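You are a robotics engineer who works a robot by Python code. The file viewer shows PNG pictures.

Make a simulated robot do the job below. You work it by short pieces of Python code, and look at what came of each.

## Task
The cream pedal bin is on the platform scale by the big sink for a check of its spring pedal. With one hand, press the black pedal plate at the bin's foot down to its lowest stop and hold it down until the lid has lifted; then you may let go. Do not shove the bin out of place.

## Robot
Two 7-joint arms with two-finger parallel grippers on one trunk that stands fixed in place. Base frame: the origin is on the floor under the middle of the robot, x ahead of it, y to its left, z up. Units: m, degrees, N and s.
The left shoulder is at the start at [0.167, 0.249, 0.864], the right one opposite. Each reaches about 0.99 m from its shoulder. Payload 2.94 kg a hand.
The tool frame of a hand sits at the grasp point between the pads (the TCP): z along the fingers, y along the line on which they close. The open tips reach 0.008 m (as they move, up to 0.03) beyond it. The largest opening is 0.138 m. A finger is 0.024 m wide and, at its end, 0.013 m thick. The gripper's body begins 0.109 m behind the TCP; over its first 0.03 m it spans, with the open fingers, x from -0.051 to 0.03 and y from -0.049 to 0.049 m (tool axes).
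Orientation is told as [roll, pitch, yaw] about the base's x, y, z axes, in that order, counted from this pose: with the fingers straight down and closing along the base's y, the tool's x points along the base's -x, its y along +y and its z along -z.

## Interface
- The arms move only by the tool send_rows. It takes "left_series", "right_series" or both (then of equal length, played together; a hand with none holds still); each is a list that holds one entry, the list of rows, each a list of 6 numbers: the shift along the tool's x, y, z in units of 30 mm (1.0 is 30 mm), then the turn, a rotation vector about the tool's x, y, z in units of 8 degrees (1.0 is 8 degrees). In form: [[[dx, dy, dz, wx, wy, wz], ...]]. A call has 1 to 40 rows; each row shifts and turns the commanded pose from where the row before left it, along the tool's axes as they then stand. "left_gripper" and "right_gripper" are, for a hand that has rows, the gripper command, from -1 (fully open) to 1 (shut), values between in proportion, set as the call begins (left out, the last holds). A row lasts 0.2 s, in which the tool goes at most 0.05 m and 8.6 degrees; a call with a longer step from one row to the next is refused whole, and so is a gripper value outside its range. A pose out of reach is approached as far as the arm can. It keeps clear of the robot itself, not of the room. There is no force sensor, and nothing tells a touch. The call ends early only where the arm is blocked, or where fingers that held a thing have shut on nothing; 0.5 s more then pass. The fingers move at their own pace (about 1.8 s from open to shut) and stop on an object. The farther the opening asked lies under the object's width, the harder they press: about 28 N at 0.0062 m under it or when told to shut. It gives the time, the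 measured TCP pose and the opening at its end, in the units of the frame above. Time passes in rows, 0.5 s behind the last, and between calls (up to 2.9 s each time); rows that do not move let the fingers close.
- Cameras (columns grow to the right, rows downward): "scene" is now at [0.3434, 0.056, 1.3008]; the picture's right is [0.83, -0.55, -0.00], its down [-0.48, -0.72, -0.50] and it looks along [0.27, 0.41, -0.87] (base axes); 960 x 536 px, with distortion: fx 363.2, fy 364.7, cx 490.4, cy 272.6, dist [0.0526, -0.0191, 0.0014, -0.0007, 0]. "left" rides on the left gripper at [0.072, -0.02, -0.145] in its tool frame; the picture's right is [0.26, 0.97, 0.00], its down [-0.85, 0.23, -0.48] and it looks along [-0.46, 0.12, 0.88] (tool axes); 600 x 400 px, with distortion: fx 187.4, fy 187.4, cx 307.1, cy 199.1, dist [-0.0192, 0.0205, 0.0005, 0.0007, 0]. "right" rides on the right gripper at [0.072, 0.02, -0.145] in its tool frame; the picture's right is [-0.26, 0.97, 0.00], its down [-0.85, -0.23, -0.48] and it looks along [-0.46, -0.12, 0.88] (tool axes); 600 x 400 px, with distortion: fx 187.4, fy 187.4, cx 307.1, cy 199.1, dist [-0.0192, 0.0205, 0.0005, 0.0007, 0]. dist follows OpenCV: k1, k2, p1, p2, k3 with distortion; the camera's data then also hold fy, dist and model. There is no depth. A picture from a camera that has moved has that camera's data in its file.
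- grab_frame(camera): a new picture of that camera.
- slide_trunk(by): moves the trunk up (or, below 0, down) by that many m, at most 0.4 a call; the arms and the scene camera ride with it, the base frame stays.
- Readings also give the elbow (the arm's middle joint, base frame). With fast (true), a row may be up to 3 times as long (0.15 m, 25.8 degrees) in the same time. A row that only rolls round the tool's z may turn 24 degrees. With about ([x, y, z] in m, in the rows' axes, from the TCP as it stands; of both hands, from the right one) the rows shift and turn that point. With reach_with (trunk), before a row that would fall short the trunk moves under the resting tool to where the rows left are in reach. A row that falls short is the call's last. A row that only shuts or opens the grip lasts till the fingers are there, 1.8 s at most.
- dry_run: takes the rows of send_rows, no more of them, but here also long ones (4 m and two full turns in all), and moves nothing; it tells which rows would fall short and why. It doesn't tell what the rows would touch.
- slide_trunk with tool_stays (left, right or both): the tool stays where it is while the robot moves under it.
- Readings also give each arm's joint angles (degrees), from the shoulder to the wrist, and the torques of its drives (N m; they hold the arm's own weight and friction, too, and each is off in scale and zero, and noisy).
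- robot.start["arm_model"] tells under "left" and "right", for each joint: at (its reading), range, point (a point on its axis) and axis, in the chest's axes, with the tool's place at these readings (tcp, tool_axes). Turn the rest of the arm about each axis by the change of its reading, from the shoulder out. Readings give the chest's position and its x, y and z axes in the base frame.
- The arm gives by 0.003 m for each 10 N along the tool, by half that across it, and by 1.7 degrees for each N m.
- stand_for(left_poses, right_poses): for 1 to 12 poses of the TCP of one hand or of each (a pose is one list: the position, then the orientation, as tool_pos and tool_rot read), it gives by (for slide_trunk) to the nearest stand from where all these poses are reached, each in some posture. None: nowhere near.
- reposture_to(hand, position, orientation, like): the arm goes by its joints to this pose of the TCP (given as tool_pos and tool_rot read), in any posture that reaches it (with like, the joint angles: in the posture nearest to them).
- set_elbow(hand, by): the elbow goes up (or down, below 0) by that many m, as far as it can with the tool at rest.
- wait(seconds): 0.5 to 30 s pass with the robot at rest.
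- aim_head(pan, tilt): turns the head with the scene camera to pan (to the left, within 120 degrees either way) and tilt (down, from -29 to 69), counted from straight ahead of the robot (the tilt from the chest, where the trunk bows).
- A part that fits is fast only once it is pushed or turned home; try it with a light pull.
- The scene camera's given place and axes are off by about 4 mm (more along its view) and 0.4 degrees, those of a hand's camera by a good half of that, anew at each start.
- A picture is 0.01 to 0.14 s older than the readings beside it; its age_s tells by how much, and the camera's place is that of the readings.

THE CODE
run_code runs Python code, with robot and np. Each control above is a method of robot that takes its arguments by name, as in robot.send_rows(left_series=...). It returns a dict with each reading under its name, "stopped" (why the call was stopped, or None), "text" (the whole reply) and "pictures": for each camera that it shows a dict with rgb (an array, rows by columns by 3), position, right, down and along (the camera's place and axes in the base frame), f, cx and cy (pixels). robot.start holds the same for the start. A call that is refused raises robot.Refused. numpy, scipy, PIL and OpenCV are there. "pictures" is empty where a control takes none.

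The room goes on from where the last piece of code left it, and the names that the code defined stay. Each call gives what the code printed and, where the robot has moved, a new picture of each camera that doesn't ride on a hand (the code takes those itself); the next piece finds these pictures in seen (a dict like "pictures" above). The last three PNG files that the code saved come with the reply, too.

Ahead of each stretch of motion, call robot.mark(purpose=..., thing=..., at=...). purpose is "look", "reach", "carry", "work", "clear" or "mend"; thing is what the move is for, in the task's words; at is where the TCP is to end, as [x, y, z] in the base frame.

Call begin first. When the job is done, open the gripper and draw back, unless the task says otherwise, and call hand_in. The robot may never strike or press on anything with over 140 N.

Request:
begin()

```text
The code runs in /workdir/runs/start0.
t: 0.0
left_tool_pos: [0.3853, 0.3352, 0.318]
left_tool_rot: [0.0, 0.0, 0.0]
left_finger_gap: 0.1379
left_joint angles: [-0.4, 5.6, 0.6, 130.4, 5.6, -105.6, 3.2]
left_joint torques: [1.42, 3.09, 0.48, 9.69, -1.03, 0.08, 0.01]
left_elbow: [0.0411, 0.2834, 0.5114]
right_tool_pos: [0.4296, -0.0431, 0.3197]
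right_tool_rot: [0.0, 0.1, 0.0]
right_finger_gap: 0.138
right_joint angles: [45.0, 31.9, -69.6, 123.7, 28.6, -99.2, 88.0]
right_joint torques: [11.36, 0.42, 5.54, 8.37, -1.21, -0.01, 0.0]
right_elbow: [0.3373, -0.3811, 0.5483]
trunk travel left (down, up): [-0.043, 0.691]
chest position: [0.149, 0.0008, 0.8724]
chest axes: [[0.9106, 0.0, -0.4133], [0.0, 1.0, -0.0001], [0.4133, 0.0001, 0.9106]]
head pan, tilt: [56.5, 60.2]
at 0 s; pictures: scene
```

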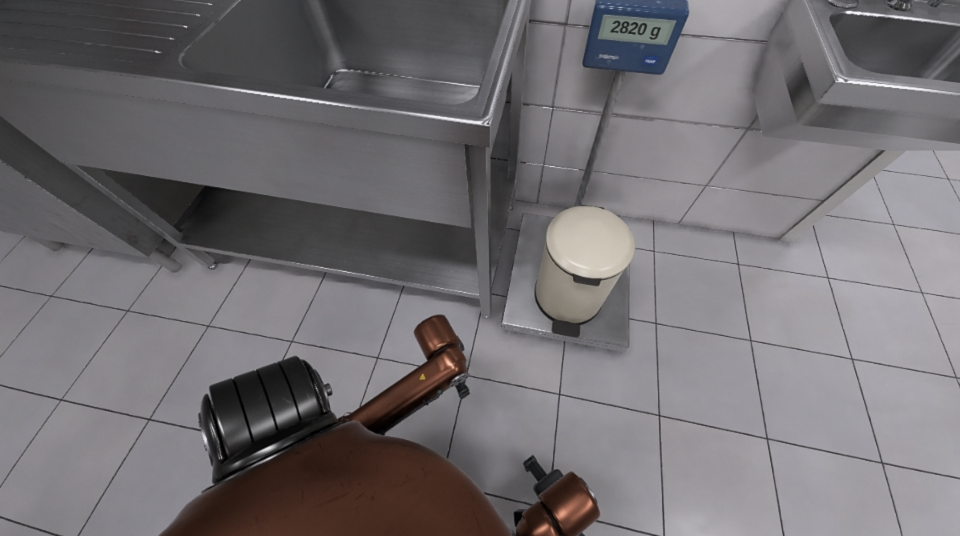

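```python
from PIL import Image
import cv2, json
print(robot.start.keys())
print(robot.start['arm_model'])
P={}
for c in ['scene','left','right']:
    r=robot.grab_frame(camera=c)
    p=r['pictures'][c]; P[c]=p
    print(c,{k:v for k,v in p.items() if k!='rgb'})
Image.fromarray(P['left']['rgb']).resize((1200,800),Image.LANCZOS).save('l.png')
Image.fromarray(P['right']['rgb']).resize((1200,800),Image.LANCZOS).save('r.png')
Image.fromarray(P['scene']['rgb']).crop((480,180,680,380)).resize((1000,1000),Image.BICUBIC).save('s.png')
```

```text
dict_keys(['stopped', 'text', 't', 'left_tool_pos', 'left_tool_rot', 'left_finger_gap', 'left_joint angles', 'left_joint torques', 'left_elbow', 'right_tool_pos', 'right_tool_rot', 'right_finger_gap', 'right_joint angles', 'right_joint torques', 'right_elbow', 'trunk travel left (down, up)', 'chest position', 'chest axes', 'head pan, tilt', 'pictures', 'arm_model'])
{'left': {'at': [-0.35, 5.65, 0.62, 130.42, 5.63, -105.56, 3.22], 'range': [[-66.0, 170.0], [-23.0, 147.0], [-147.0, 147.0], [2.0, 144.0], [-164.0, 164.0], [-115.0, 115.0], [-172.0, 172.0]], 'point': [[0.0196, 0.1749, 0.0001], [0.0195, 0.2488, 0.0001], [0.0188, 0.2599, -0.1117], [0.049, 0.2861, -0.3727], [0.154, 0.2827, -0.3258], [0.3372, 0.3354, -0.1734], [0.3599, 0.3354, -0.2235]], 'axis': [[0.0001, -0.9553, -0.2956], [1.0, 0.0018, -0.0055], [0.0057, -0.0985, 0.9951], [0.0121, -0.9951, -0.0985], [-0.7649, 0.0543, -0.6419], [-0.0512, -0.9984, -0.0234], [-0.4133, -0.0002, 0.9106]], 'slides': [False, False, False, False, False, False, False], 'tcp': [0.4434, 0.3354, -0.4074], 'tool_axes': [[-0.9106, 0.0001, -0.4133], [0.0, 1.0, 0.0002], [0.4133, 0.0002, -0.9106]]}, 'right': {'at': [44.97, 31.89, -69.59, 123.7, 28.64, -99.21, 87.95], 'range': [[-66.0, 170.0], [-23.0, 147.0],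 [-147.0, 147.0], [2.0, 144.0], [-164.0, 164.0], [-115.0, 115.0], [-172.0, 172.0]], 'point': [[0.0196, -0.175, 0.0], [0.0351, -0.2471, 0.0061], [0.1119, -0.297, -0.0588], [0.3043, -0.3853, -0.2165], [0.3258, -0.2723, -0.2175], [0.3773, -0.0428, -0.1527], [0.4001, -0.0428, -0.2028]], 'axis': [[-0.0001, -0.9554, 0.2955], [-0.7072, -0.2088, -0.6755], [0.6839, -0.4446, -0.5785], [0.6002, -0.108, 0.7926], [-0.0342, 0.9865, 0.1604], [0.9098, -0.0357, 0.4135], [0.4138, 0.0001, -0.9104]], 'slides': [False, False, False, False, False, False, False], 'tcp': [0.4837, -0.0428, -0.3866], 'tool_axes': [[-0.9104, -0.0001, -0.4138], [-0.0001, 1.0, 0.0], [0.4138, 0.0001, -0.9104]]}}
scene {'position': array([0.3434, 0.056 , 1.3008]), 'right': array([ 8.340e-01, -5.518e-01, -3.000e-04]), 'down': array([-0.4789, -0.7235, -0.4972]), 'along': array([ 0.2741,  0.4147, -0.8677]), 'f': 363.2, 'cx': 490.4, 'cy': 272.6, 'fy': 364.7, 'dist': array([ 0.0526, -0.0191,  0.0014, -0.0007,  0.    ]), 'model': 'radial', 'age_s': 0.104}
left {'position': array([0.3121, 0.316 , 0.4621]), 'right': array([-2.622e-01,  9.650e-01, -3.000e-04]), 'down': array([0.8496, 0.231 , 0.4742]), 'along': array([ 0.4577,  0.124 , -0.8804]), 'f': 187.4, 'cx': 307.1, 'cy': 199.1, 'fy': 187.4, 'dist': array([-0.0192,  0.0205,  0.0005,  0.0007,  0.    ]), 'model': 'radial', 'age_s': 0.102}
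right {'position': array([ 0.3576, -0.0233,  0.4659]), 'right': array([ 2.627e-01,  9.649e-01, -6.000e-04]), 'down': array([ 0.8487, -0.2308,  0.4757]), 'along': array([ 0.4588, -0.1255, -0.8796]), 'f': 187.4, 'cx': 307.1, 'cy': 199.1, 'fy': 187.4, 'dist': array([-0.0192,  0.0205,  0.0005,  0.0007,  0.    ]), 'model': 'radial', 'age_s': 0.103}
at 0 s; pictures: l.png, r.png, s.png
```

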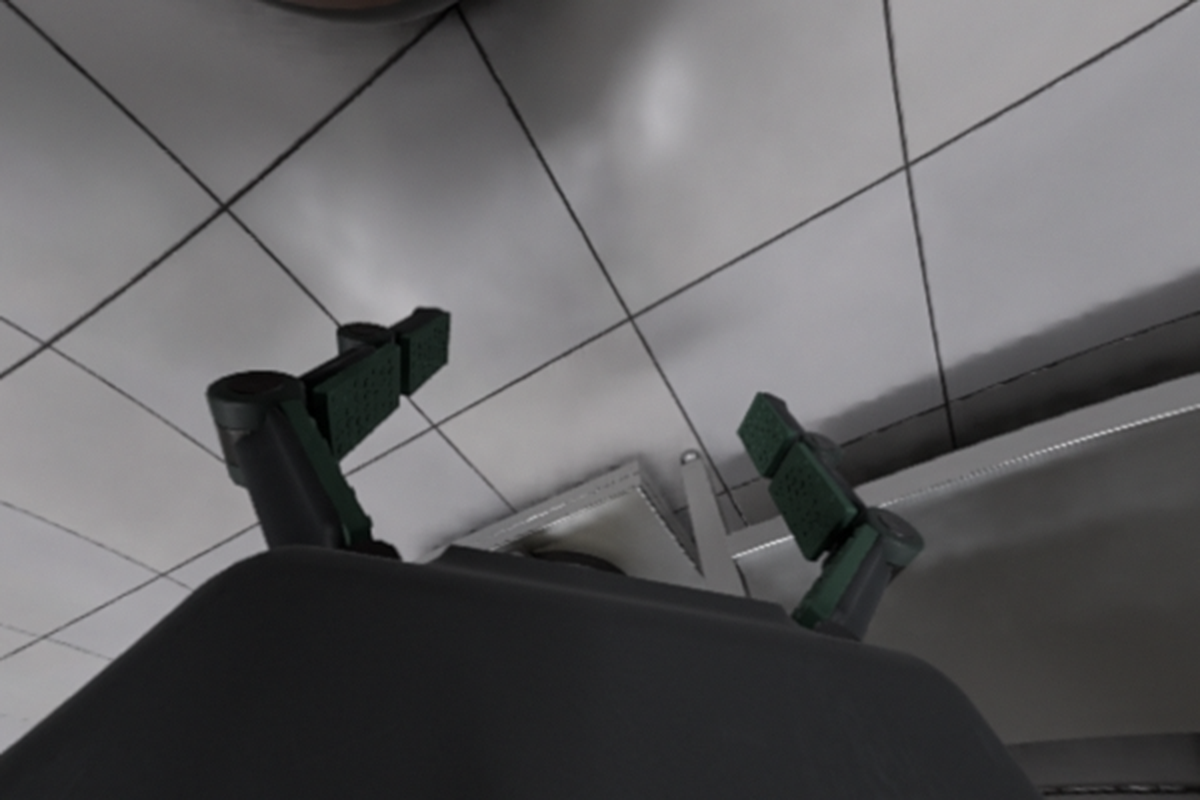

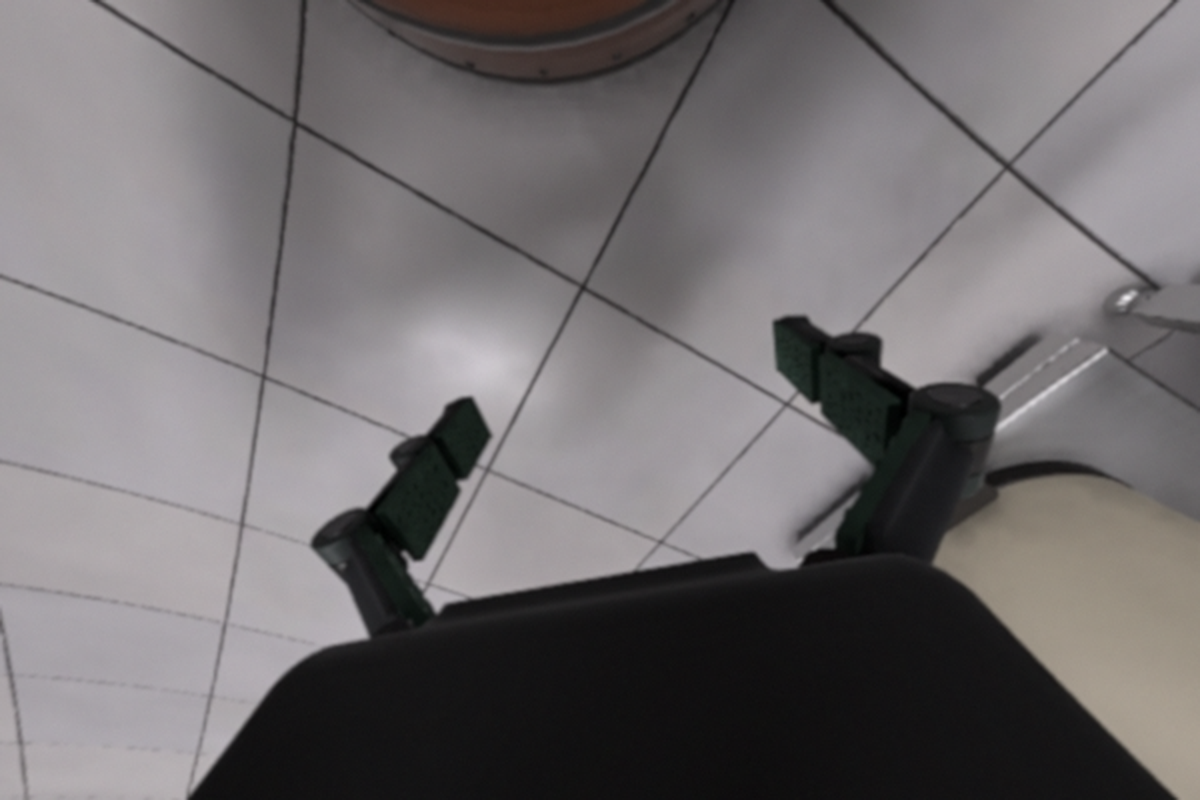

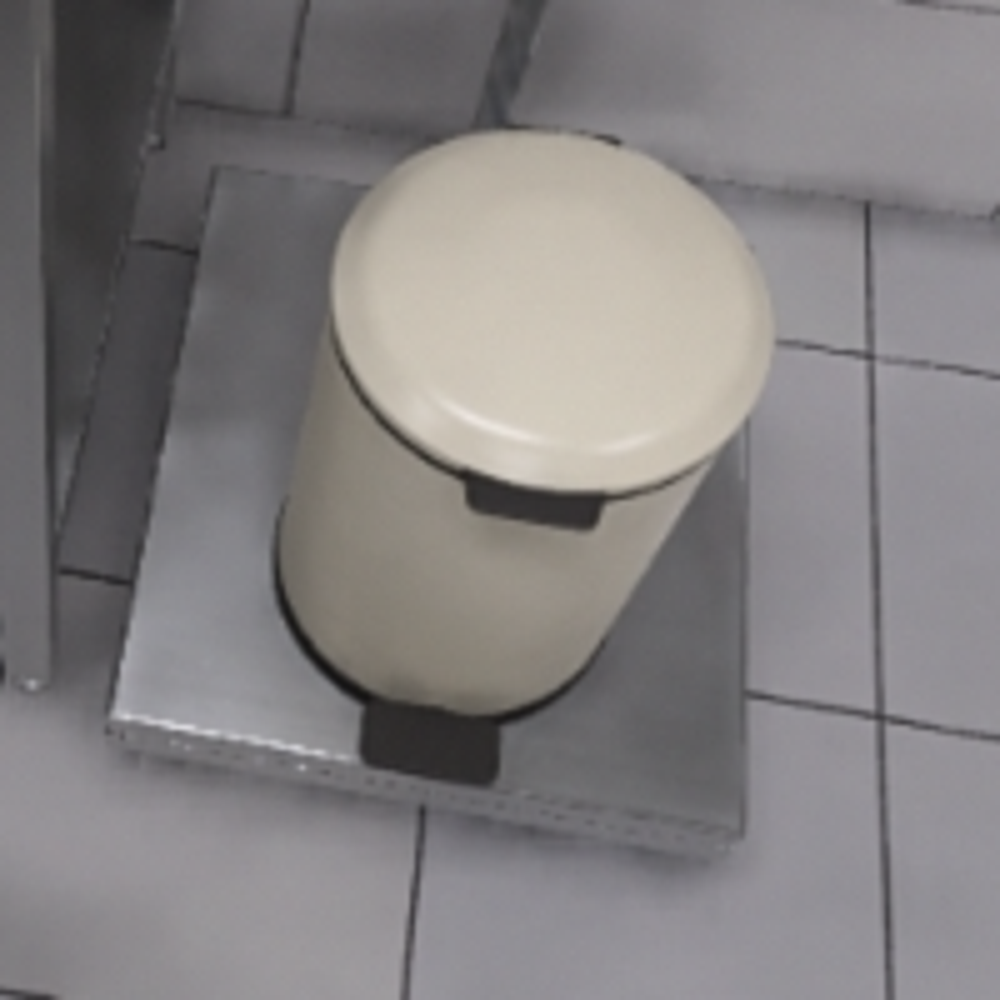

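```python
def K(p): return np.array([[p['f'],0,p['cx']],[0,p.get('fy',p['f']),p['cy']],[0,0,1.]])
def Rc(p): return np.array([p['right'],p['down'],p['along']]).T
def ray(p,u,v):
    n=cv2.undistortPointsIter(np.array([[[u,v]]],float),K(p),np.array(p['dist'],float),None,None,(3,100,1e-9)).ravel() if hasattr(cv2,'undistortPointsIter') else cv2.undistortPoints(np.array([[[u,v]]],float),K(p),np.array(p['dist'],float)).ravel()
    d=Rc(p)@np.array([n[0],n[1],1]); return np.array(p['position']),d/np.linalg.norm(d)
def onz(p,u,v,z):
    o,d=ray(p,u,v); return o+d*(z-o[2])/d[2]
def proj(p,X):
    X=np.atleast_2d(np.array(X,float)); c=(X-np.array(p['position']))@Rc(p)
    return cv2.projectPoints(c,np.zeros(3),np.zeros(3),K(p),np.array(p['dist'],float))[0].reshape(-1,2)
def tri(obs):
    A=np.zeros((3,3));b=np.zeros(3);rs=[]
    for p,u,v in obs:
        o,d=ray(p,u,v);M=np.eye(3)-np.outer(d,d);A+=M;b+=M@o;rs.append((o,M))
    X=np.linalg.solve(A,b); return X,[round(float(np.linalg.norm(M@(X-o))),4) for o,M in rs]
np.set_printoptions(precision=4,suppress=True)
S=P['scene'];L=P['left'];Rr=P['right']
sc=lambda x,y:(480+x/5-.5,180+y/5-.5)
h=lambda x,y:(x/2-.5,y/2-.5)
print('top corner',tri([(S,*sc(112,718)),(L,*h(640,485)),(Rr,*h(1108,349))]))
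print('bot corner',tri([(S,*sc(108,740)),(L,*h(637,460)),(Rr,*h(1078,338))]))
print('leg foot',tri([(S,*sc(30,685)),(L,*h(690,457)),(Rr,*h(1125,300))]))
for z in [0.06,0.08,0.1,0.12,0.14]:
    print(z,[onz(S,*sc(*q),z) for q in [(362,765),(497,786),(366,703),(500,722)]])
for z in [.06,.08,.1]:
    print('plat',[onz(S,*sc(*q),z) for q in [(112,718),(742,830),(217,170)]])
Image.fromarray(P['right']['rgb']).crop((380,120,600,340)).resize((1100,1100),Image.BICUBIC).save('r.png')
Image.fromarray(P['left']['rgb']).crop((190,200,390,320)).resize((1200,720),Image.BICUBIC).save('l.png')
```

```text
top corner (array([0.6431, 0.4448, 0.0715]), [0.0076, 0.0092, 0.0062])
bot corner (array([0.6347, 0.4402, 0.0425]), [0.0112, 0.0177, 0.0097])
leg foot (array([0.6249, 0.5225, 0.0046]), [0.0055, 0.0087, 0.0049])
0.06 [array([0.7834, 0.3215, 0.06  ]), array([0.8538, 0.2566, 0.06  ]), array([0.8154, 0.3572, 0.06  ]), array([0.8873, 0.2924, 0.06  ])]
0.08 [array([0.7763, 0.3173, 0.08  ]), array([0.8456, 0.2534, 0.08  ]), array([0.8078, 0.3523, 0.08  ]), array([0.8785, 0.2886, 0.08  ])]
0.1 [array([0.7692, 0.313 , 0.1   ]), array([0.8373, 0.2502, 0.1   ]), array([0.8002, 0.3475, 0.1   ]), array([0.8697, 0.2848, 0.1   ])]
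0.12 [array([0.7621, 0.3087, 0.12  ]), array([0.8291, 0.2469, 0.12  ]), array([0.7926, 0.3426, 0.12  ]), array([0.861, 0.281, 0.12 ])]
0.14 [array([0.755 , 0.3044, 0.14  ]), array([0.8209, 0.2437, 0.14  ]), array([0.785 , 0.3378, 0.14  ]), array([0.8522, 0.2771, 0.14  ])]
plat [array([0.6538, 0.4498, 0.06  ]), array([0.9757, 0.1387, 0.06  ]), array([1.0152, 0.8165, 0.06  ])]
plat [array([0.6488, 0.4435, 0.08  ]), array([0.9655, 0.1374, 0.08  ]), array([1.0043, 0.8043, 0.08  ])]
plat [array([0.6438, 0.4371, 0.1   ]), array([0.9554, 0.136 , 0.1   ]), array([0.9935, 0.792 , 0.1   ])]
at 0 s; pictures: r.png, l.png
```

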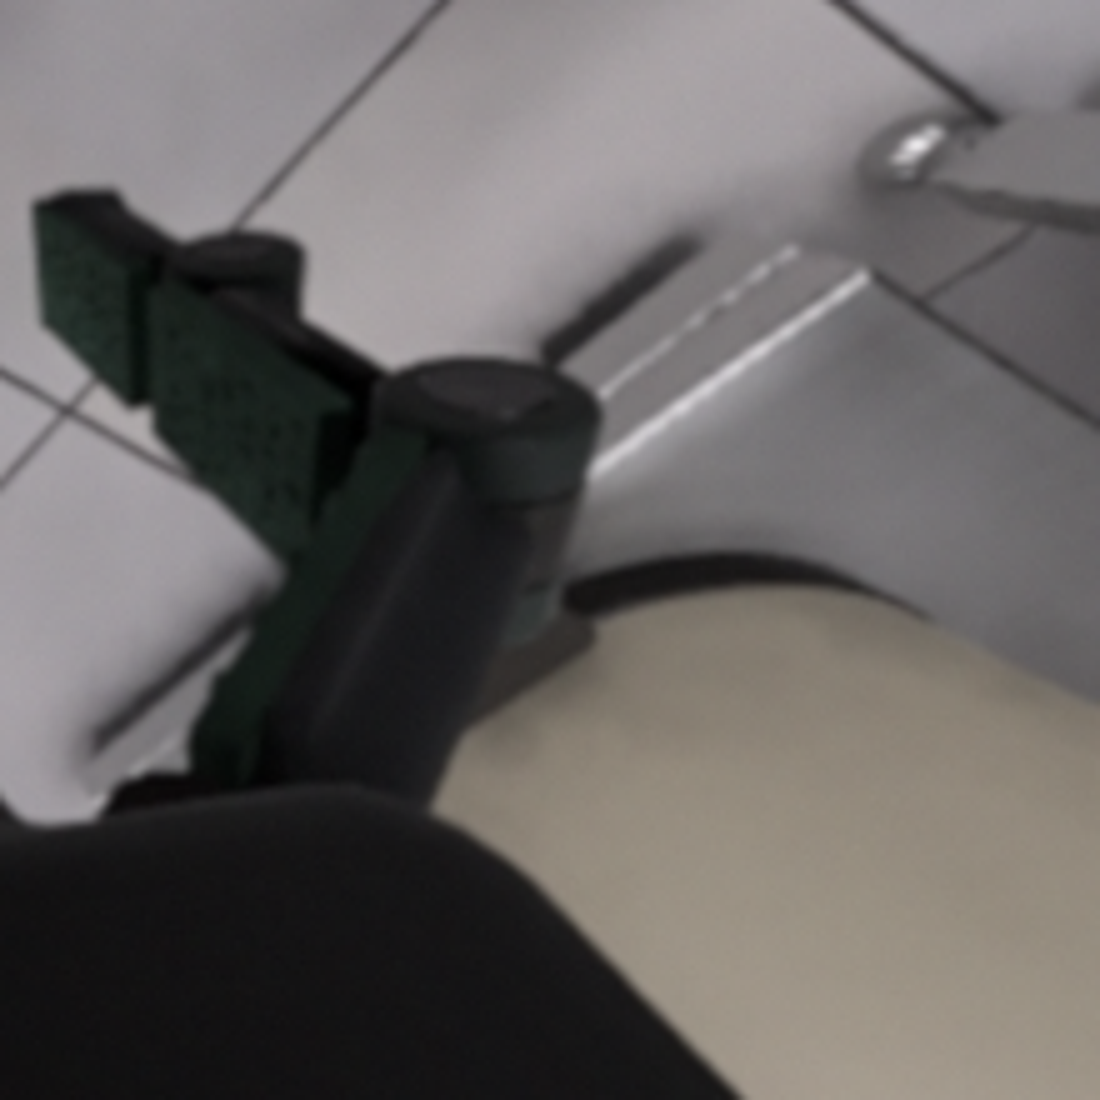

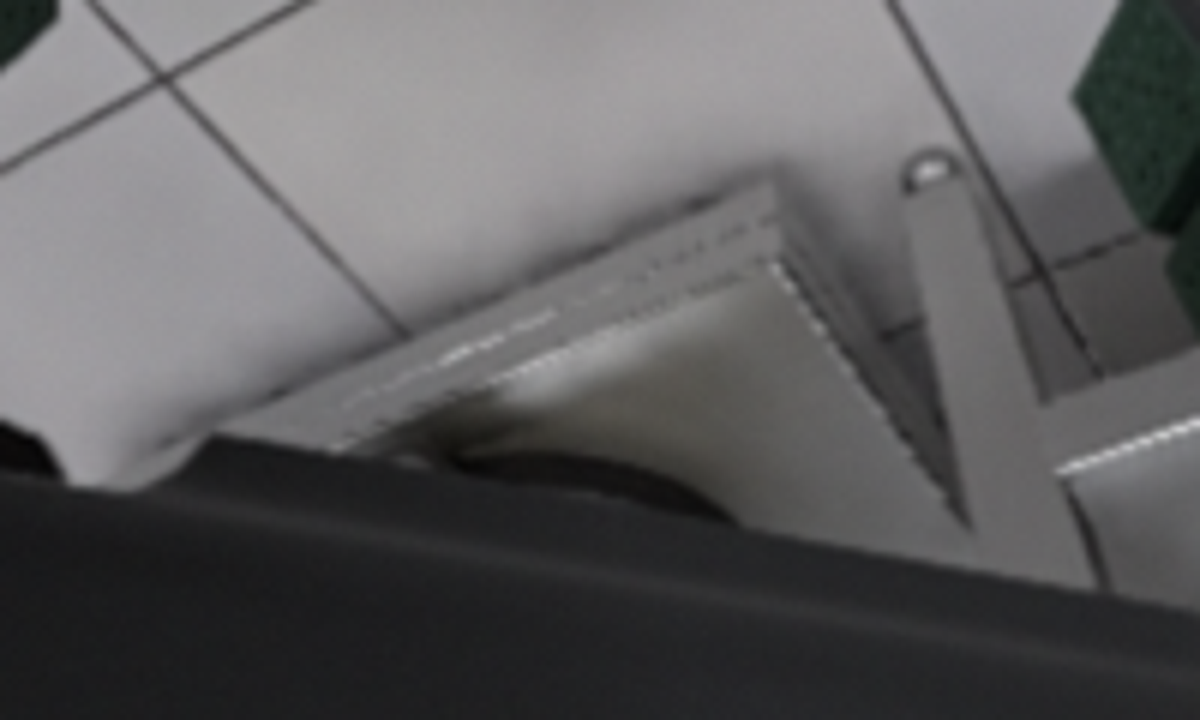

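```python
from scipy.spatial.transform import Rotation as Rot
from scipy.optimize import least_squares
rc=lambda x,y:(380+x/5-.5,120+y/5-.5)
lc=lambda x,y:(190+x/6-.5,200+y/6-.5)
print('corner',tri([(S,*sc(112,718)),(L,*lc(775,262)),(Rr,*rc(868,273))]))
print('pedal rear-left',tri([(S,*sc(368,704)),(Rr,*rc(596,640))]))
# floor tile crossings
for p,q in [(L,h(632,317)),(L,h(436,427)),(L,h(907,166)),(Rr,h(583,287)),(Rr,h(787,404)),(Rr,h(1007,167)),(S,(559,395)),(S,(661,416)),(S,(378,358)),(S,(656,323))]:
    print(onz(p,*q,0))
def circ(pts):
    pts=np.array(pts)[:,:2]
    f=lambda x:np.linalg.norm(pts-x[:2],axis=1)-x[2]
    r=least_squares(f,[*pts.mean(0),.1]);return r.x,np.abs(r.fun).max()
base=[(276,540),(275,580),(290,630),(320,672),(355,700),(510,722),(550,705),(585,675)]
print('base',circ([onz(S,*sc(*q),0.075) for q in base]))
lid=[(332,290),(350,215),(420,150),(520,128),(620,145),(700,190),(760,265),(774,340),(745,420),(690,470),(620,494),(450,465),(380,405),(345,350)]
for z in [.38,.42,.46,.5]:
    print(z,circ([onz(S,*sc(*q),z) for q in lid]),onz(S,*sc(470,510),z),onz(S,*sc(595,530),z))
R0=np.diag([-1.,1,-1])
def Rtool(rpy): return Rot.from_euler('xyz',rpy,degrees=True).as_matrix()@R0
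def rpy_of(R): return Rot.from_matrix(R@R0).as_euler('xyz',degrees=True)
for yaw in [0,20,46]:
  for pit in [-20,-30,-45]:
    r=robot.stand_for(left_poses=[[.79,.28,.2,0,pit,yaw],[.79,.28,.09,0,pit,yaw]])
    print(yaw,pit,Rtool([0,pit,yaw])[:,2],r['text'])
```

```text
corner (array([0.6431, 0.443 , 0.0741]), [0.0071, 0.008, 0.0056])
pedal rear-left (array([0.7939, 0.3431, 0.116 ]), [0.0013, 0.0013])
[ 0.4338  0.3707 -0.    ]
[0.6658 0.1398 0.    ]
[0.2043 0.6029 0.    ]
[ 0.4403 -0.0868  0.    ]
[0.6723 0.1445 0.    ]
[0.4414 0.3778 0.    ]
[0.6847 0.1447 0.    ]
[ 0.9259 -0.0909  0.    ]
[0.2205 0.6067 0.    ]
[ 1.1569  0.149  -0.    ]
base (array([0.9216, 0.4047, 0.1251]), np.float64(0.0010188405979878745))
0.38 (array([0.9526, 0.4251, 0.135 ]), np.float64(0.002639802415858372)) [0.8173 0.3398 0.38  ] [0.8682 0.2908 0.38  ]
0.42 (array([0.9261, 0.4091, 0.1291]), np.float64(0.002525128114220593)) [0.7968 0.3275 0.42  ] [0.8454 0.2806 0.42  ]
0.46 (array([0.8996, 0.3931, 0.1233]), np.float64(0.002410453811579852)) [0.7762 0.3151 0.46  ] [0.8226 0.2704 0.46  ]
0.5 (array([0.8732, 0.377 , 0.1174]), np.float64(0.0022957795110669366)) [0.7556 0.3028 0.5   ] [0.7998 0.2602 0.5   ]
0 -20 [ 0.342   0.     -0.9397] by: None
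0 -30 [ 0.5    0.    -0.866] by: None
0 -45 [ 0.7071  0.     -0.7071] by: None
20 -20 [ 0.3214  0.117  -0.9397] by: None
20 -30 [ 0.4698  0.171  -0.866 ] by: None
20 -45 [ 0.6645  0.2418 -0.7071] by: None
46 -20 [ 0.2376  0.246  -0.9397] by: None
46 -30 [ 0.3473  0.3597 -0.866 ] by: None
46 -45 [ 0.4912  0.5087 -0.7071] by: None
at 0 s; pictures: scene
```

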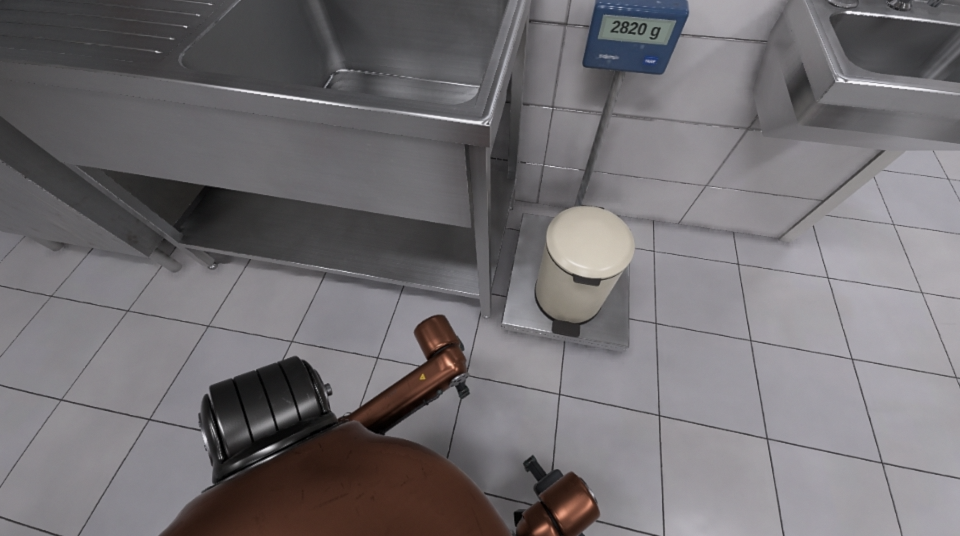

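```python
for pos in [[.74,.26,.2],[.78,.29,.15],[.78,.29,.12],[.78,.29,.10],[.78,.30,.09],[.80,.29,.11],[.80,.29,.10]]:
  out=[]
  for yaw,pit in [(0,-30),(0,-40),(0,-50),(15,-40),(30,-40)]:
    r=robot.stand_for(left_poses=[[*pos,0,pit,yaw]])
    out.append(r['by'])
  print(pos,out)
def rows_between(p0,Ra,p1,Rb,n):
    rv=Rot.from_matrix(Ra.T@Rb).as_rotvec()
    rows=[];R=Ra.copy()
    for i in range(n):
        rows.append([*(R.T@(np.array(p1)-p0)/n/.03),*(np.degrees(rv)/n/8)])
        R=R@Rot.from_rotvec(rv/n).as_matrix()
    return [list(map(float,r)) for r in rows]
st=robot.start
p0=np.array(st['left_tool_pos']);Ra=Rtool(st['left_tool_rot'])
r=robot.dry_run(left_series=[rows_between(p0,Ra,[.79,.29,.1],Rtool([0,-40,5]),20)])
print(r['text'])
```

```text
[0.74, 0.26, 0.2] [0.0, 0.0, 0.0, 0.0, 0.0]
[0.78, 0.29, 0.15] [0.0, 0.0, 0.0, 0.0, None]
[0.78, 0.29, 0.12] [None, None, None, None, None]
[0.78, 0.29, 0.1] [None, None, None, None, None]
[0.78, 0.3, 0.09] [None, None, None, None, None]
[0.8, 0.29, 0.11] [None, None, None, None, None]
[0.8, 0.29, 0.1] [None, None, None, None, None]
every row is in reach
at 0 s; pictures: scene
```

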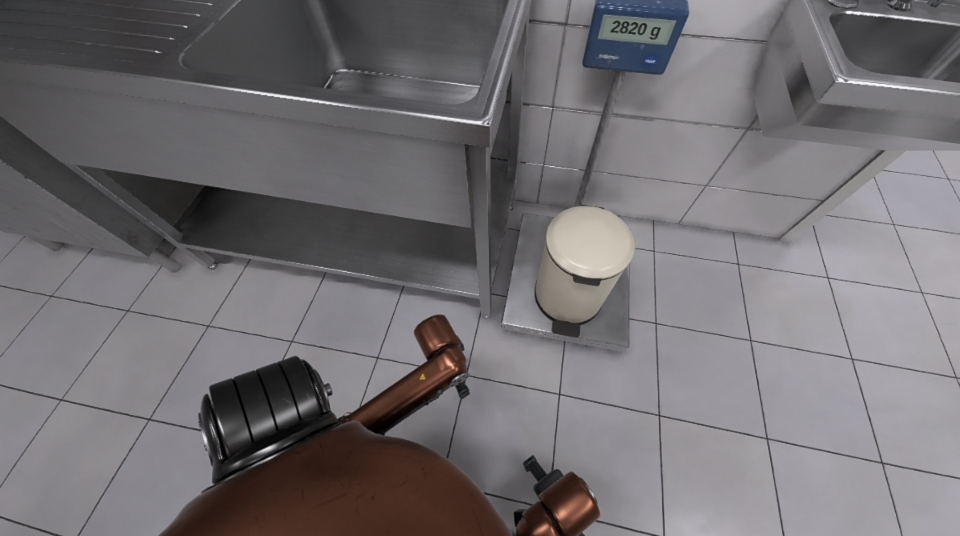

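```python
for yaw,pit in [(0,-25),(0,-32),(0,-40),(10,-32),(10,-40),(20,-32),(20,-40),(30,-35),(45,-35)]:
    Rb=Rtool([0,pit,yaw]);out=[]
    for zt in [.09,.07,.05,.03]:
        tip=np.array([.802,.288,zt]); tcp=tip-Rb[:,2]*0.025
        r=robot.dry_run(left_series=[rows_between(p0,Ra,tcp+[0,0,.12],Rb,15)+rows_between(tcp+[0,0,.12],Rb,tcp,Rb,12)])
        out.append('ok' if 'every row' in r['text'] else 'X')
        if out[-1]=='X': last=r['text'];break
    print(yaw,pit,out)
print(last)
```

```text
0 -25 ['ok', 'ok', 'X']
0 -32 ['ok', 'ok', 'X']
0 -40 ['ok', 'ok', 'X']
10 -32 ['ok', 'ok', 'X']
10 -40 ['ok', 'X']
20 -32 ['ok', 'ok', 'X']
20 -40 ['ok', 'X']
30 -35 ['ok', 'X']
45 -35 ['X']
left hand would fall short: row 25, 26, 27 (row 25: the arm is stretched; short by 0.005 m and 0.0 degrees; no clear posture reaches the last pose from here; with reach_with the robot looks for a place from which the rows are in reach)
at 0 s; pictures: scene
```

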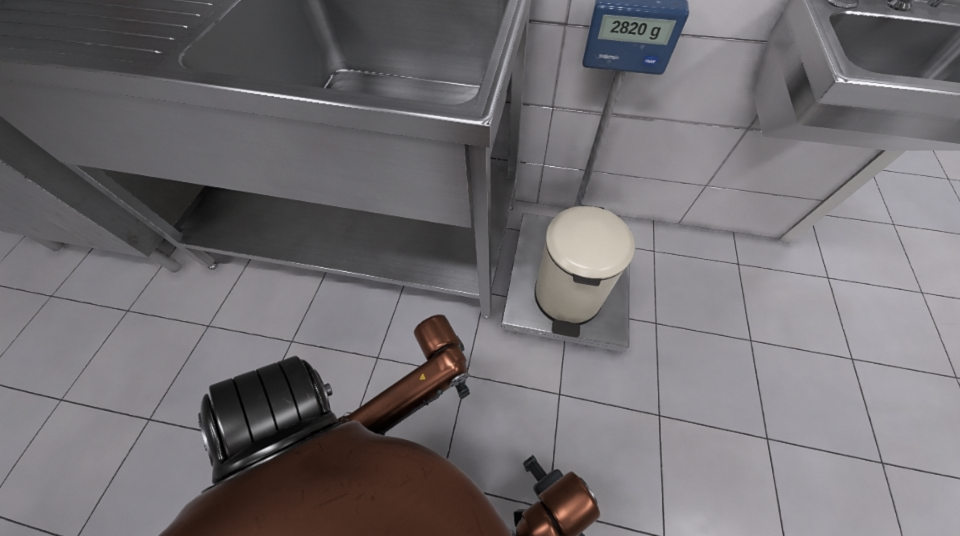

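```python
def ease(n):
    t=np.arange(n+1)/n; return t*t*(3-2*t)
def rows_path(p0,Ra,p1,Rb,n,smooth=True):
    s=ease(n) if smooth else np.arange(n+1)/n
    rv=Rot.from_matrix(Ra.T@Rb).as_rotvec(); d=np.array(p1)-np.array(p0); rows=[]
    for i in range(n):
        R=Ra@Rot.from_rotvec(rv*s[i]).as_matrix(); ds=s[i+1]-s[i]
        rows.append([float(x) for x in [*(R.T@d*ds/.03),*(np.degrees(rv)*ds/8)]])
    return rows
Rp=Rtool([0,-32,10])
hover=np.array([.79,.282,.175])-Rp[:,2]*0.025
rows=rows_path(p0,Ra,hover,Rp,16)
d=robot.dry_run(left_series=[rows]);print(d['text'])
assert 'every row' in d['text']
robot.mark(purpose='reach',thing='black pedal plate',at=[float(x) for x in hover])
r=robot.send_rows(left_series=[rows],left_gripper=1)
cmd=hover.copy()
print(r['text'])
def snap():
    global S1,L1,R1
    S1=robot.grab_frame(camera='scene')['pictures']['scene'];L1=robot.grab_frame(camera='left')['pictures']['left'];R1=robot.grab_frame(camera='right')['pictures']['right']
    return S1,L1,R1
H=snap()
Image.fromarray(L1['rgb']).resize((1200,800),Image.LANCZOS).save('l.png')
Image.fromarray(S1['rgb']).crop((480,180,680,380)).resize((1000,1000),Image.BICUBIC).save('s.png')
```

```text
every row is in reach
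t: 4.0
left_tool_pos: [0.7768, 0.279, 0.1953]
left_tool_rot: [0.0, -32.0, 9.9]
left_finger_gap: 0.0
left_joint angles: [39.7, 4.1, 0.7, 63.2, -10.8, -47.2, 25.7]
left_joint torques: [17.63, 3.72, -0.77, 9.8, -1.29, 0.86, 0.0]
left_elbow: [0.3021, 0.2475, 0.5073]
right_tool_pos: [0.4297, -0.0431, 0.3194]
right_tool_rot: [0.0, 0.1, 0.0]
right_finger_gap: 0.138
right_joint angles: [45.0, 31.9, -69.6, 123.6, 28.7, -99.2, 87.9]
right_joint torques: [11.13, 0.93, 5.64, 8.29, -1.17, 0.01, -0.02]
right_elbow: [0.3373, -0.3811, 0.5483]
left joints allow a turn about the tool's z of: [330.0, -260.0]
trunk travel left (down, up): [-0.043, 0.691]
chest position: [0.1491, 0.0007, 0.8724]
chest axes: [[0.9105, 0.0, -0.4134], [0.0, 1.0, 0.0], [0.4134, 0.0, 0.9105]]
head pan, tilt: [56.5, 60.2]
at 4 s; pictures: scene, l.png, s.png
```

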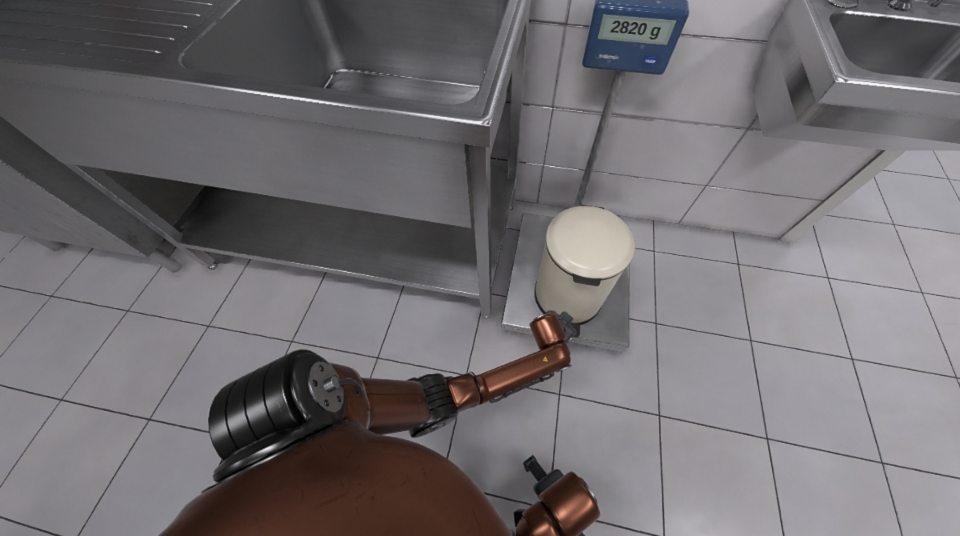

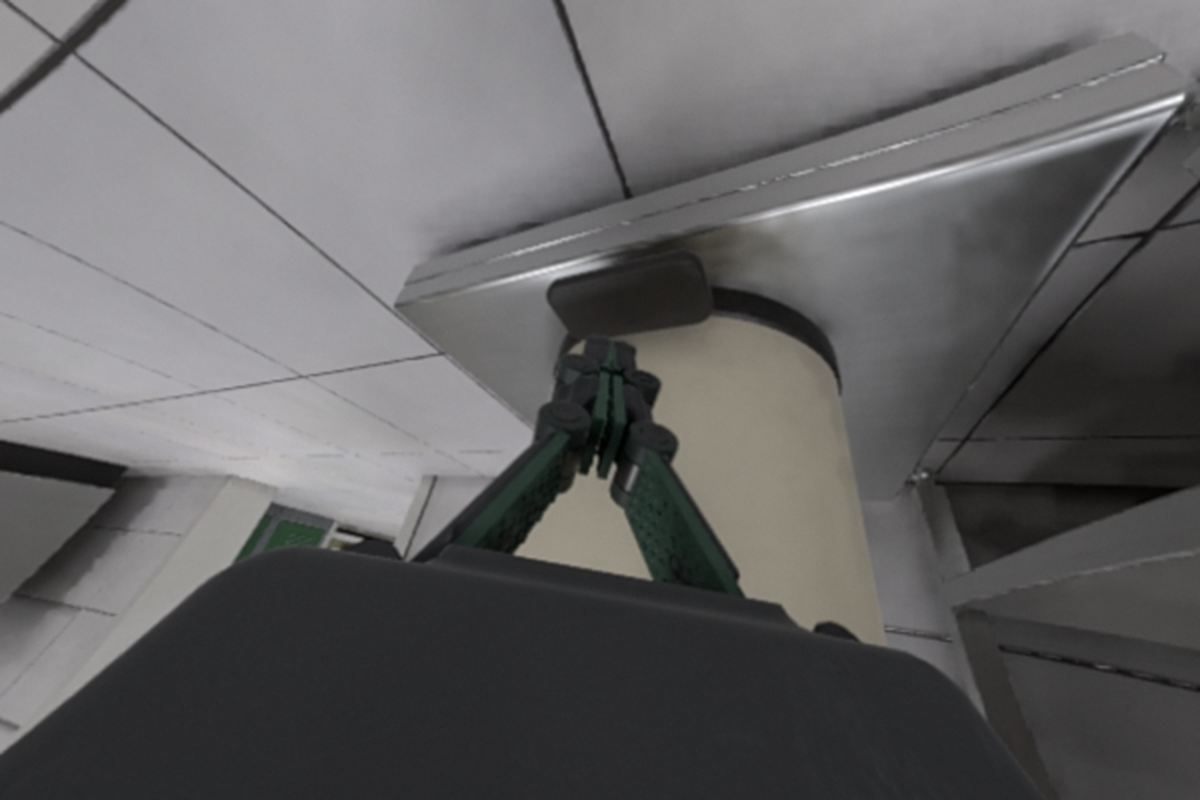

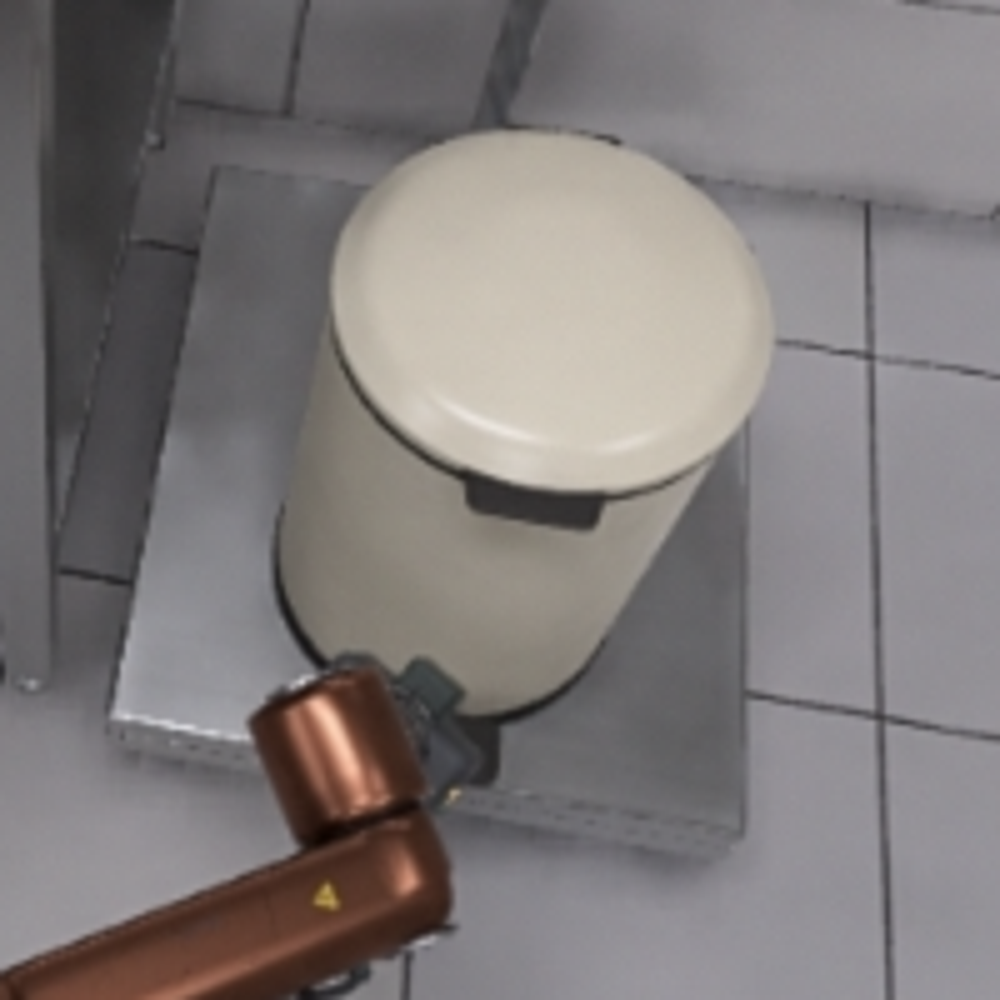

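```python
LH=H[1]
im=Image.fromarray(LH['rgb']).crop((255,105,375,225)).resize((1080,1080),Image.BICUBIC)
Image.fromarray((255*(np.array(im)/255.)**.6).astype(np.uint8)).save('l.png')
print('plat L',tri([(S,*sc(112,718)),(LH,*h(1186,97))]))
print('plat R',tri([(S,*sc(742,830)),(LH,*h(396,305))]))
print('ped FL',tri([(S,*sc(359,768)),(LH,*h(697,250))]))
print('ped FR',tri([(S,*sc(497,790)),(LH,*h(542,287))]))
print('ped RL',tri([(S,*sc(366,700)),(LH,*h(716,319))]))
Rn=Rtool(r['left_tool_rot']);pn=np.array(r['left_tool_pos'])
o,d=ray(LH,*h(610,339));o=Rn.T@(o-pn);d=Rn.T@d
print(o,o+d*(0.012-o[0])/d[0])
```

```text
plat L (array([0.6446, 0.4422, 0.076 ]), [0.0055, 0.0055])
plat R (array([0.9639, 0.1296, 0.0699]), [0.0102, 0.0102])
ped FL (array([0.7728, 0.3156, 0.082 ]), [0.0008, 0.0008])
ped FR (array([0.8317, 0.2417, 0.1044]), [0.0057, 0.0057])
ped RL (array([0.8026, 0.3498, 0.0974]), [0.0001, 0.0001])
[ 0.0719 -0.0191 -0.1441] [ 0.012  -0.0055  0.0315]
at 4 s; pictures: l.png
```

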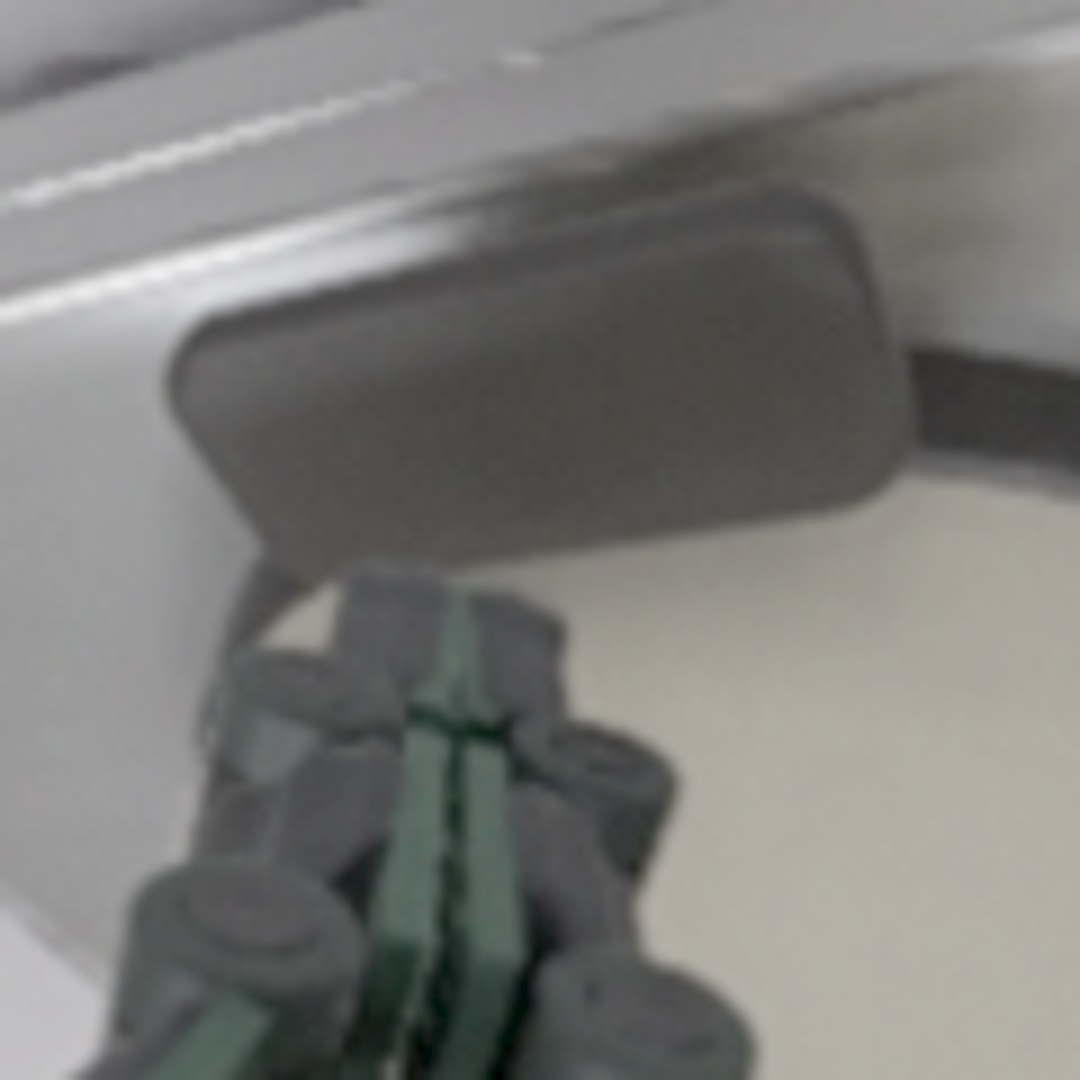

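```python
z9=lambda x,y:(255+x/9-.5,105+y/9-.5)
print(onz(LH,*h(69,48),0),onz(LH,*h(302,377),0),onz(LH,*h(1153,232),0))
# features: (z fixed or None, observations)
feats=[(0,[('L',h(436,427)),('R',h(787,404)),('S',(559,395)),('H',h(69,48))]),
(0,[('L',h(632,317)),('R',h(1007,167))]),
(0,[('L',h(907,166)),('S',(378,358))]),
(0,[('H',h(302,377)),('S',(661,416))]),
(None,[('S',sc(112,718)),('L',lc(775,262)),('R',rc(868,273)),('H',h(1186,97))]),
(None,[('S',sc(742,830)),('H',h(396,305))]),
(None,[('S',sc(359,763)),('H',z9(855,200))]),
(None,[('S',sc(497,785)),('H',z9(152,380))]),
(None,[('S',sc(366,700)),('H',z9(935,492)),('R',rc(604,645))]),
(None,[('S',sc(501,720)),('H',z9(290,590))])]
cams={'S':(S,0),'L':(L,1),'H':(LH,1),'R':(Rr,2)}
def adj(p,e):
    q=dict(p);M=Rc(p);q['position']=np.array(p['position'])+M@e[:3];M=M@Rot.from_rotvec(e[3:]).as_matrix()
    q['right'],q['down'],q['along']=M.T;return q
X0=np.array([tri([(cams[c][0],*uv) for c,uv in ob])[0] for z,ob in feats])
sig=np.array([[.004,.004,.006,.005,.005,.005],[.002,.002,.003,.003,.003,.003],[.002,.002,.003,.003,.003,.003]])
def res(x):
    E=x[:18].reshape(3,6);X=x[18:].reshape(-1,3);out=list((E/sig).ravel())
    C={k:adj(p,E[i]) for k,(p,i) in cams.items()}
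    for (z,ob),Xi in zip(feats,X):
        if z is not None: out.append((Xi[2]-z)/.0005)
        for c,uv in ob: out+=list((proj(C[c],Xi)[0]-uv)/.8)
    out+=[(X[4,2]-X[5,2])/.0005,(X[6,2]-X[7,2])/.0005,(X[8,2]-X[9,2])/.0005]
    return np.array(out)
sol=least_squares(res,np.r_[np.zeros(18),X0.ravel()],x_scale=.01)
E=sol.x[:18].reshape(3,6);X=sol.x[18:].reshape(-1,3)
print(E,X,sol.cost,np.abs(sol.fun).max(),sep='\n')
LHa=adj(LH,E[1])
for q in [(460,590),(345,572),(562,620)]:
    o,d=ray(LHa,*z9(*q));o=Rn.T@(o-pn);d=Rn.T@d
    print(o+d*(0.012-o[0])/d[0],o+d*(0.008-o[0])/d[0])
print('base',circ([onz(adj(S,E[0]),*sc(*q),X[4,2]) for q in base]))
```

```text
[ 0.9025 -0.0879  0.    ] [ 1.359  -0.0924  0.    ] [0.6754 0.6036 0.    ]
[[ 0.0084 -0.0096 -0.0527 -0.0006 -0.005  -0.0861]
 [ 0.0465 -0.0663  0.0234 -0.0846 -0.0894  0.0769]
 [-0.0224  0.0077 -0.0215 -0.0002 -0.0368 -0.0144]]
[[ 0.7656  0.0601  0.005 ]
 [ 0.4268  0.3542 -0.0016]
 [ 0.2231  0.589   0.0001]
 [ 1.1032 -0.0369  0.0005]
 [ 0.6492  0.4623  0.0244]
 [ 0.9827  0.1218  0.0224]
 [ 0.8435  0.3729 -0.0548]
 [ 0.9499  0.2582 -0.0547]
 [ 0.8786  0.4103 -0.0059]
 [ 0.9563  0.2979 -0.006 ]]
7917.361250302528
42.92520737244622
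[0.012  0.0197 0.1642] [0.008  0.0199 0.1729]
[0.012  0.0005 0.1642] [0.008  0.0001 0.1729]
[0.012  0.0368 0.1589] [0.008  0.0376 0.1674]
base (array([0.9824, 0.4372, 0.1362]), np.float64(0.0018297613838434978))
at 4 s; pictures: none, as the robot has not moved
```

```python
feats[0]=(0,[('L',h(436,427)),('R',h(787,404)),('S',(559,395))])
feats[3]=(0,[('H',h(69,48)),('S',(661,416))])
X0=np.array([tri([(cams[c][0],*uv) for c,uv in ob])[0] for z,ob in feats])
sol=least_squares(res,np.r_[np.zeros(18),X0.ravel()],x_scale=.01)
E=sol.x[:18].reshape(3,6);X=sol.x[18:].reshape(-1,3)
print(E,X,sol.cost,np.abs(sol.fun).max(),sep='\n')
LHa=adj(LH,E[1])
for q in [(460,590),(345,572),(562,620)]:
    o,d=ray(LHa,*z9(*q));o=Rn.T@(o-pn);d=Rn.T@d
    print(o+d*(0.012-o[0])/d[0],o+d*(0.008-o[0])/d[0])
print('base',circ([onz(adj(S,E[0]),*sc(*q),X[4,2]) for q in base]))
for z in [.09,.1,.11,.12]:
    c=np.array([onz(LHa,*z9(*q),z) for q in [(855,200),(152,380),(935,492),(290,590)]])
    print(z,c.mean(0),np.linalg.norm(c[0]-c[1]),np.linalg.norm(c[2]-c[3]),np.linalg.norm(c[0]-c[2]),np.linalg.norm(c[1]-c[3]))
```

```text
[[-0.0002  0.0031 -0.0032 -0.0046 -0.0039  0.0071]
 [ 0.0011  0.0036 -0.0025 -0.0031  0.001  -0.0033]
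 [-0.0008 -0.0003  0.0009 -0.0006 -0.0012 -0.0014]]
[[ 0.6718  0.1413  0.    ]
 [ 0.4396  0.3739  0.    ]
 [ 0.2063  0.6062  0.    ]
 [ 0.9097 -0.0935 -0.0002]
 [ 0.6389  0.4407  0.0787]
 [ 0.9495  0.1278  0.0787]
 [ 0.747   0.3027  0.1281]
 [ 0.8137  0.2404  0.1281]
 [ 0.7814  0.337   0.1254]
 [ 0.8483  0.2705  0.1254]]
15.081337264592067
1.7917378513640911
[ 0.012  -0.0031  0.0191] [ 0.008  -0.0021  0.0306]
[ 0.012  -0.0151  0.0156] [ 0.008  -0.015   0.0268]
[0.012  0.008  0.0181] [0.008  0.0097 0.0295]
base (array([0.9074, 0.397 , 0.1246]), np.float64(0.0009245032165523109))
0.09 [0.8335 0.2991 0.09  ] 0.11363066206326006 0.11705678262740393 0.057772921111449854 0.05315462060983072
0.1 [0.8237 0.296  0.1   ] 0.10775954602933331 0.11100864437946337 0.05478788593427754 0.05040820569264999
0.11 [0.8139 0.2928 0.11  ] 0.10188842999540669 0.10496050613152276 0.05180285075710518 0.047661790775469205
0.12 [0.8041 0.2896 0.12  ] 0.09601731396148011 0.09891236788358217 0.04881781557993294 0.044915375858288434
at 4 s; pictures: none, as the robot has not moved
```

```python
def rows_pts(start,pts):
    out=[];c=np.array(start)
    for q in pts:
        out.append([float(x) for x in Rp.T@(np.array(q)-c)/.03]+[0.,0.,0.]);c=np.array(q)
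    return out
xy=[.790,.282]
pts=[[.780,.2803,.193],[.785,.2812,.185],[.789,.282,.174],[*xy,.164],[*xy,.157]]+[[*xy,z] for z in np.linspace(.153,.132,7)]
rows=rows_pts(cmd,pts)
d=robot.dry_run(left_series=[rows+rows_pts(pts[-1],[[*xy,z] for z in np.linspace(.128,.1,8)])]);print(d['text'])
assert 'every row' in d['text']
robot.mark(purpose='work',thing='black pedal plate',at=[float(x) for x in pts[-1]])
r=robot.send_rows(left_series=[rows]);cmd=np.array(pts[-1]);print(r['text'])
def show():
    out=snap()
    im=Image.fromarray(L1['rgb']).crop((220,100,460,280)).resize((1200,900),Image.BICUBIC)
    Image.fromarray((255*(np.array(im)/255.)**.7).astype(np.uint8)).save('l.png')
    Image.fromarray(S1['rgb']).crop((470,0,730,380)).resize((780,1140),Image.BICUBIC).save('s.png')
    return out
A1=show()
```

```text
every row is in reach
t: 6.9
left_tool_pos: [0.7899, 0.2811, 0.1372]
left_tool_rot: [0.2, -32.1, 9.8]
left_finger_gap: 0.0
left_joint angles: [47.0, 5.1, 0.9, 41.1, -13.8, -32.7, 31.5]
left_joint torques: [16.41, 3.61, -0.92, 6.06, -0.38, 0.6, 0.06]
left_elbow: [0.3472, 0.2386, 0.5258]
right_tool_pos: [0.4295, -0.0433, 0.3195]
right_tool_rot: [0.0, 0.1, 0.0]
right_finger_gap: 0.138
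right_joint angles: [45.0, 31.9, -69.6, 123.6, 28.7, -99.2, 87.9]
right_joint torques: [11.77, 0.79, 5.78, 8.67, -1.14, -0.08, -0.01]
right_elbow: [0.3341, -0.3848, 0.5448]
left joints allow a turn about the tool's z of: [330.0, -220.0]
trunk travel left (down, up): [-0.043, 0.691]
chest position: [0.1485, 0.0004, 0.8724]
chest axes: [[0.9109, 0.0001, -0.4127], [0.0001, 1.0, 0.0003], [0.4127, -0.0003, 0.9109]]
head pan, tilt: [56.5, 60.2]
at 7 s; pictures: scene, l.png, s.png
```

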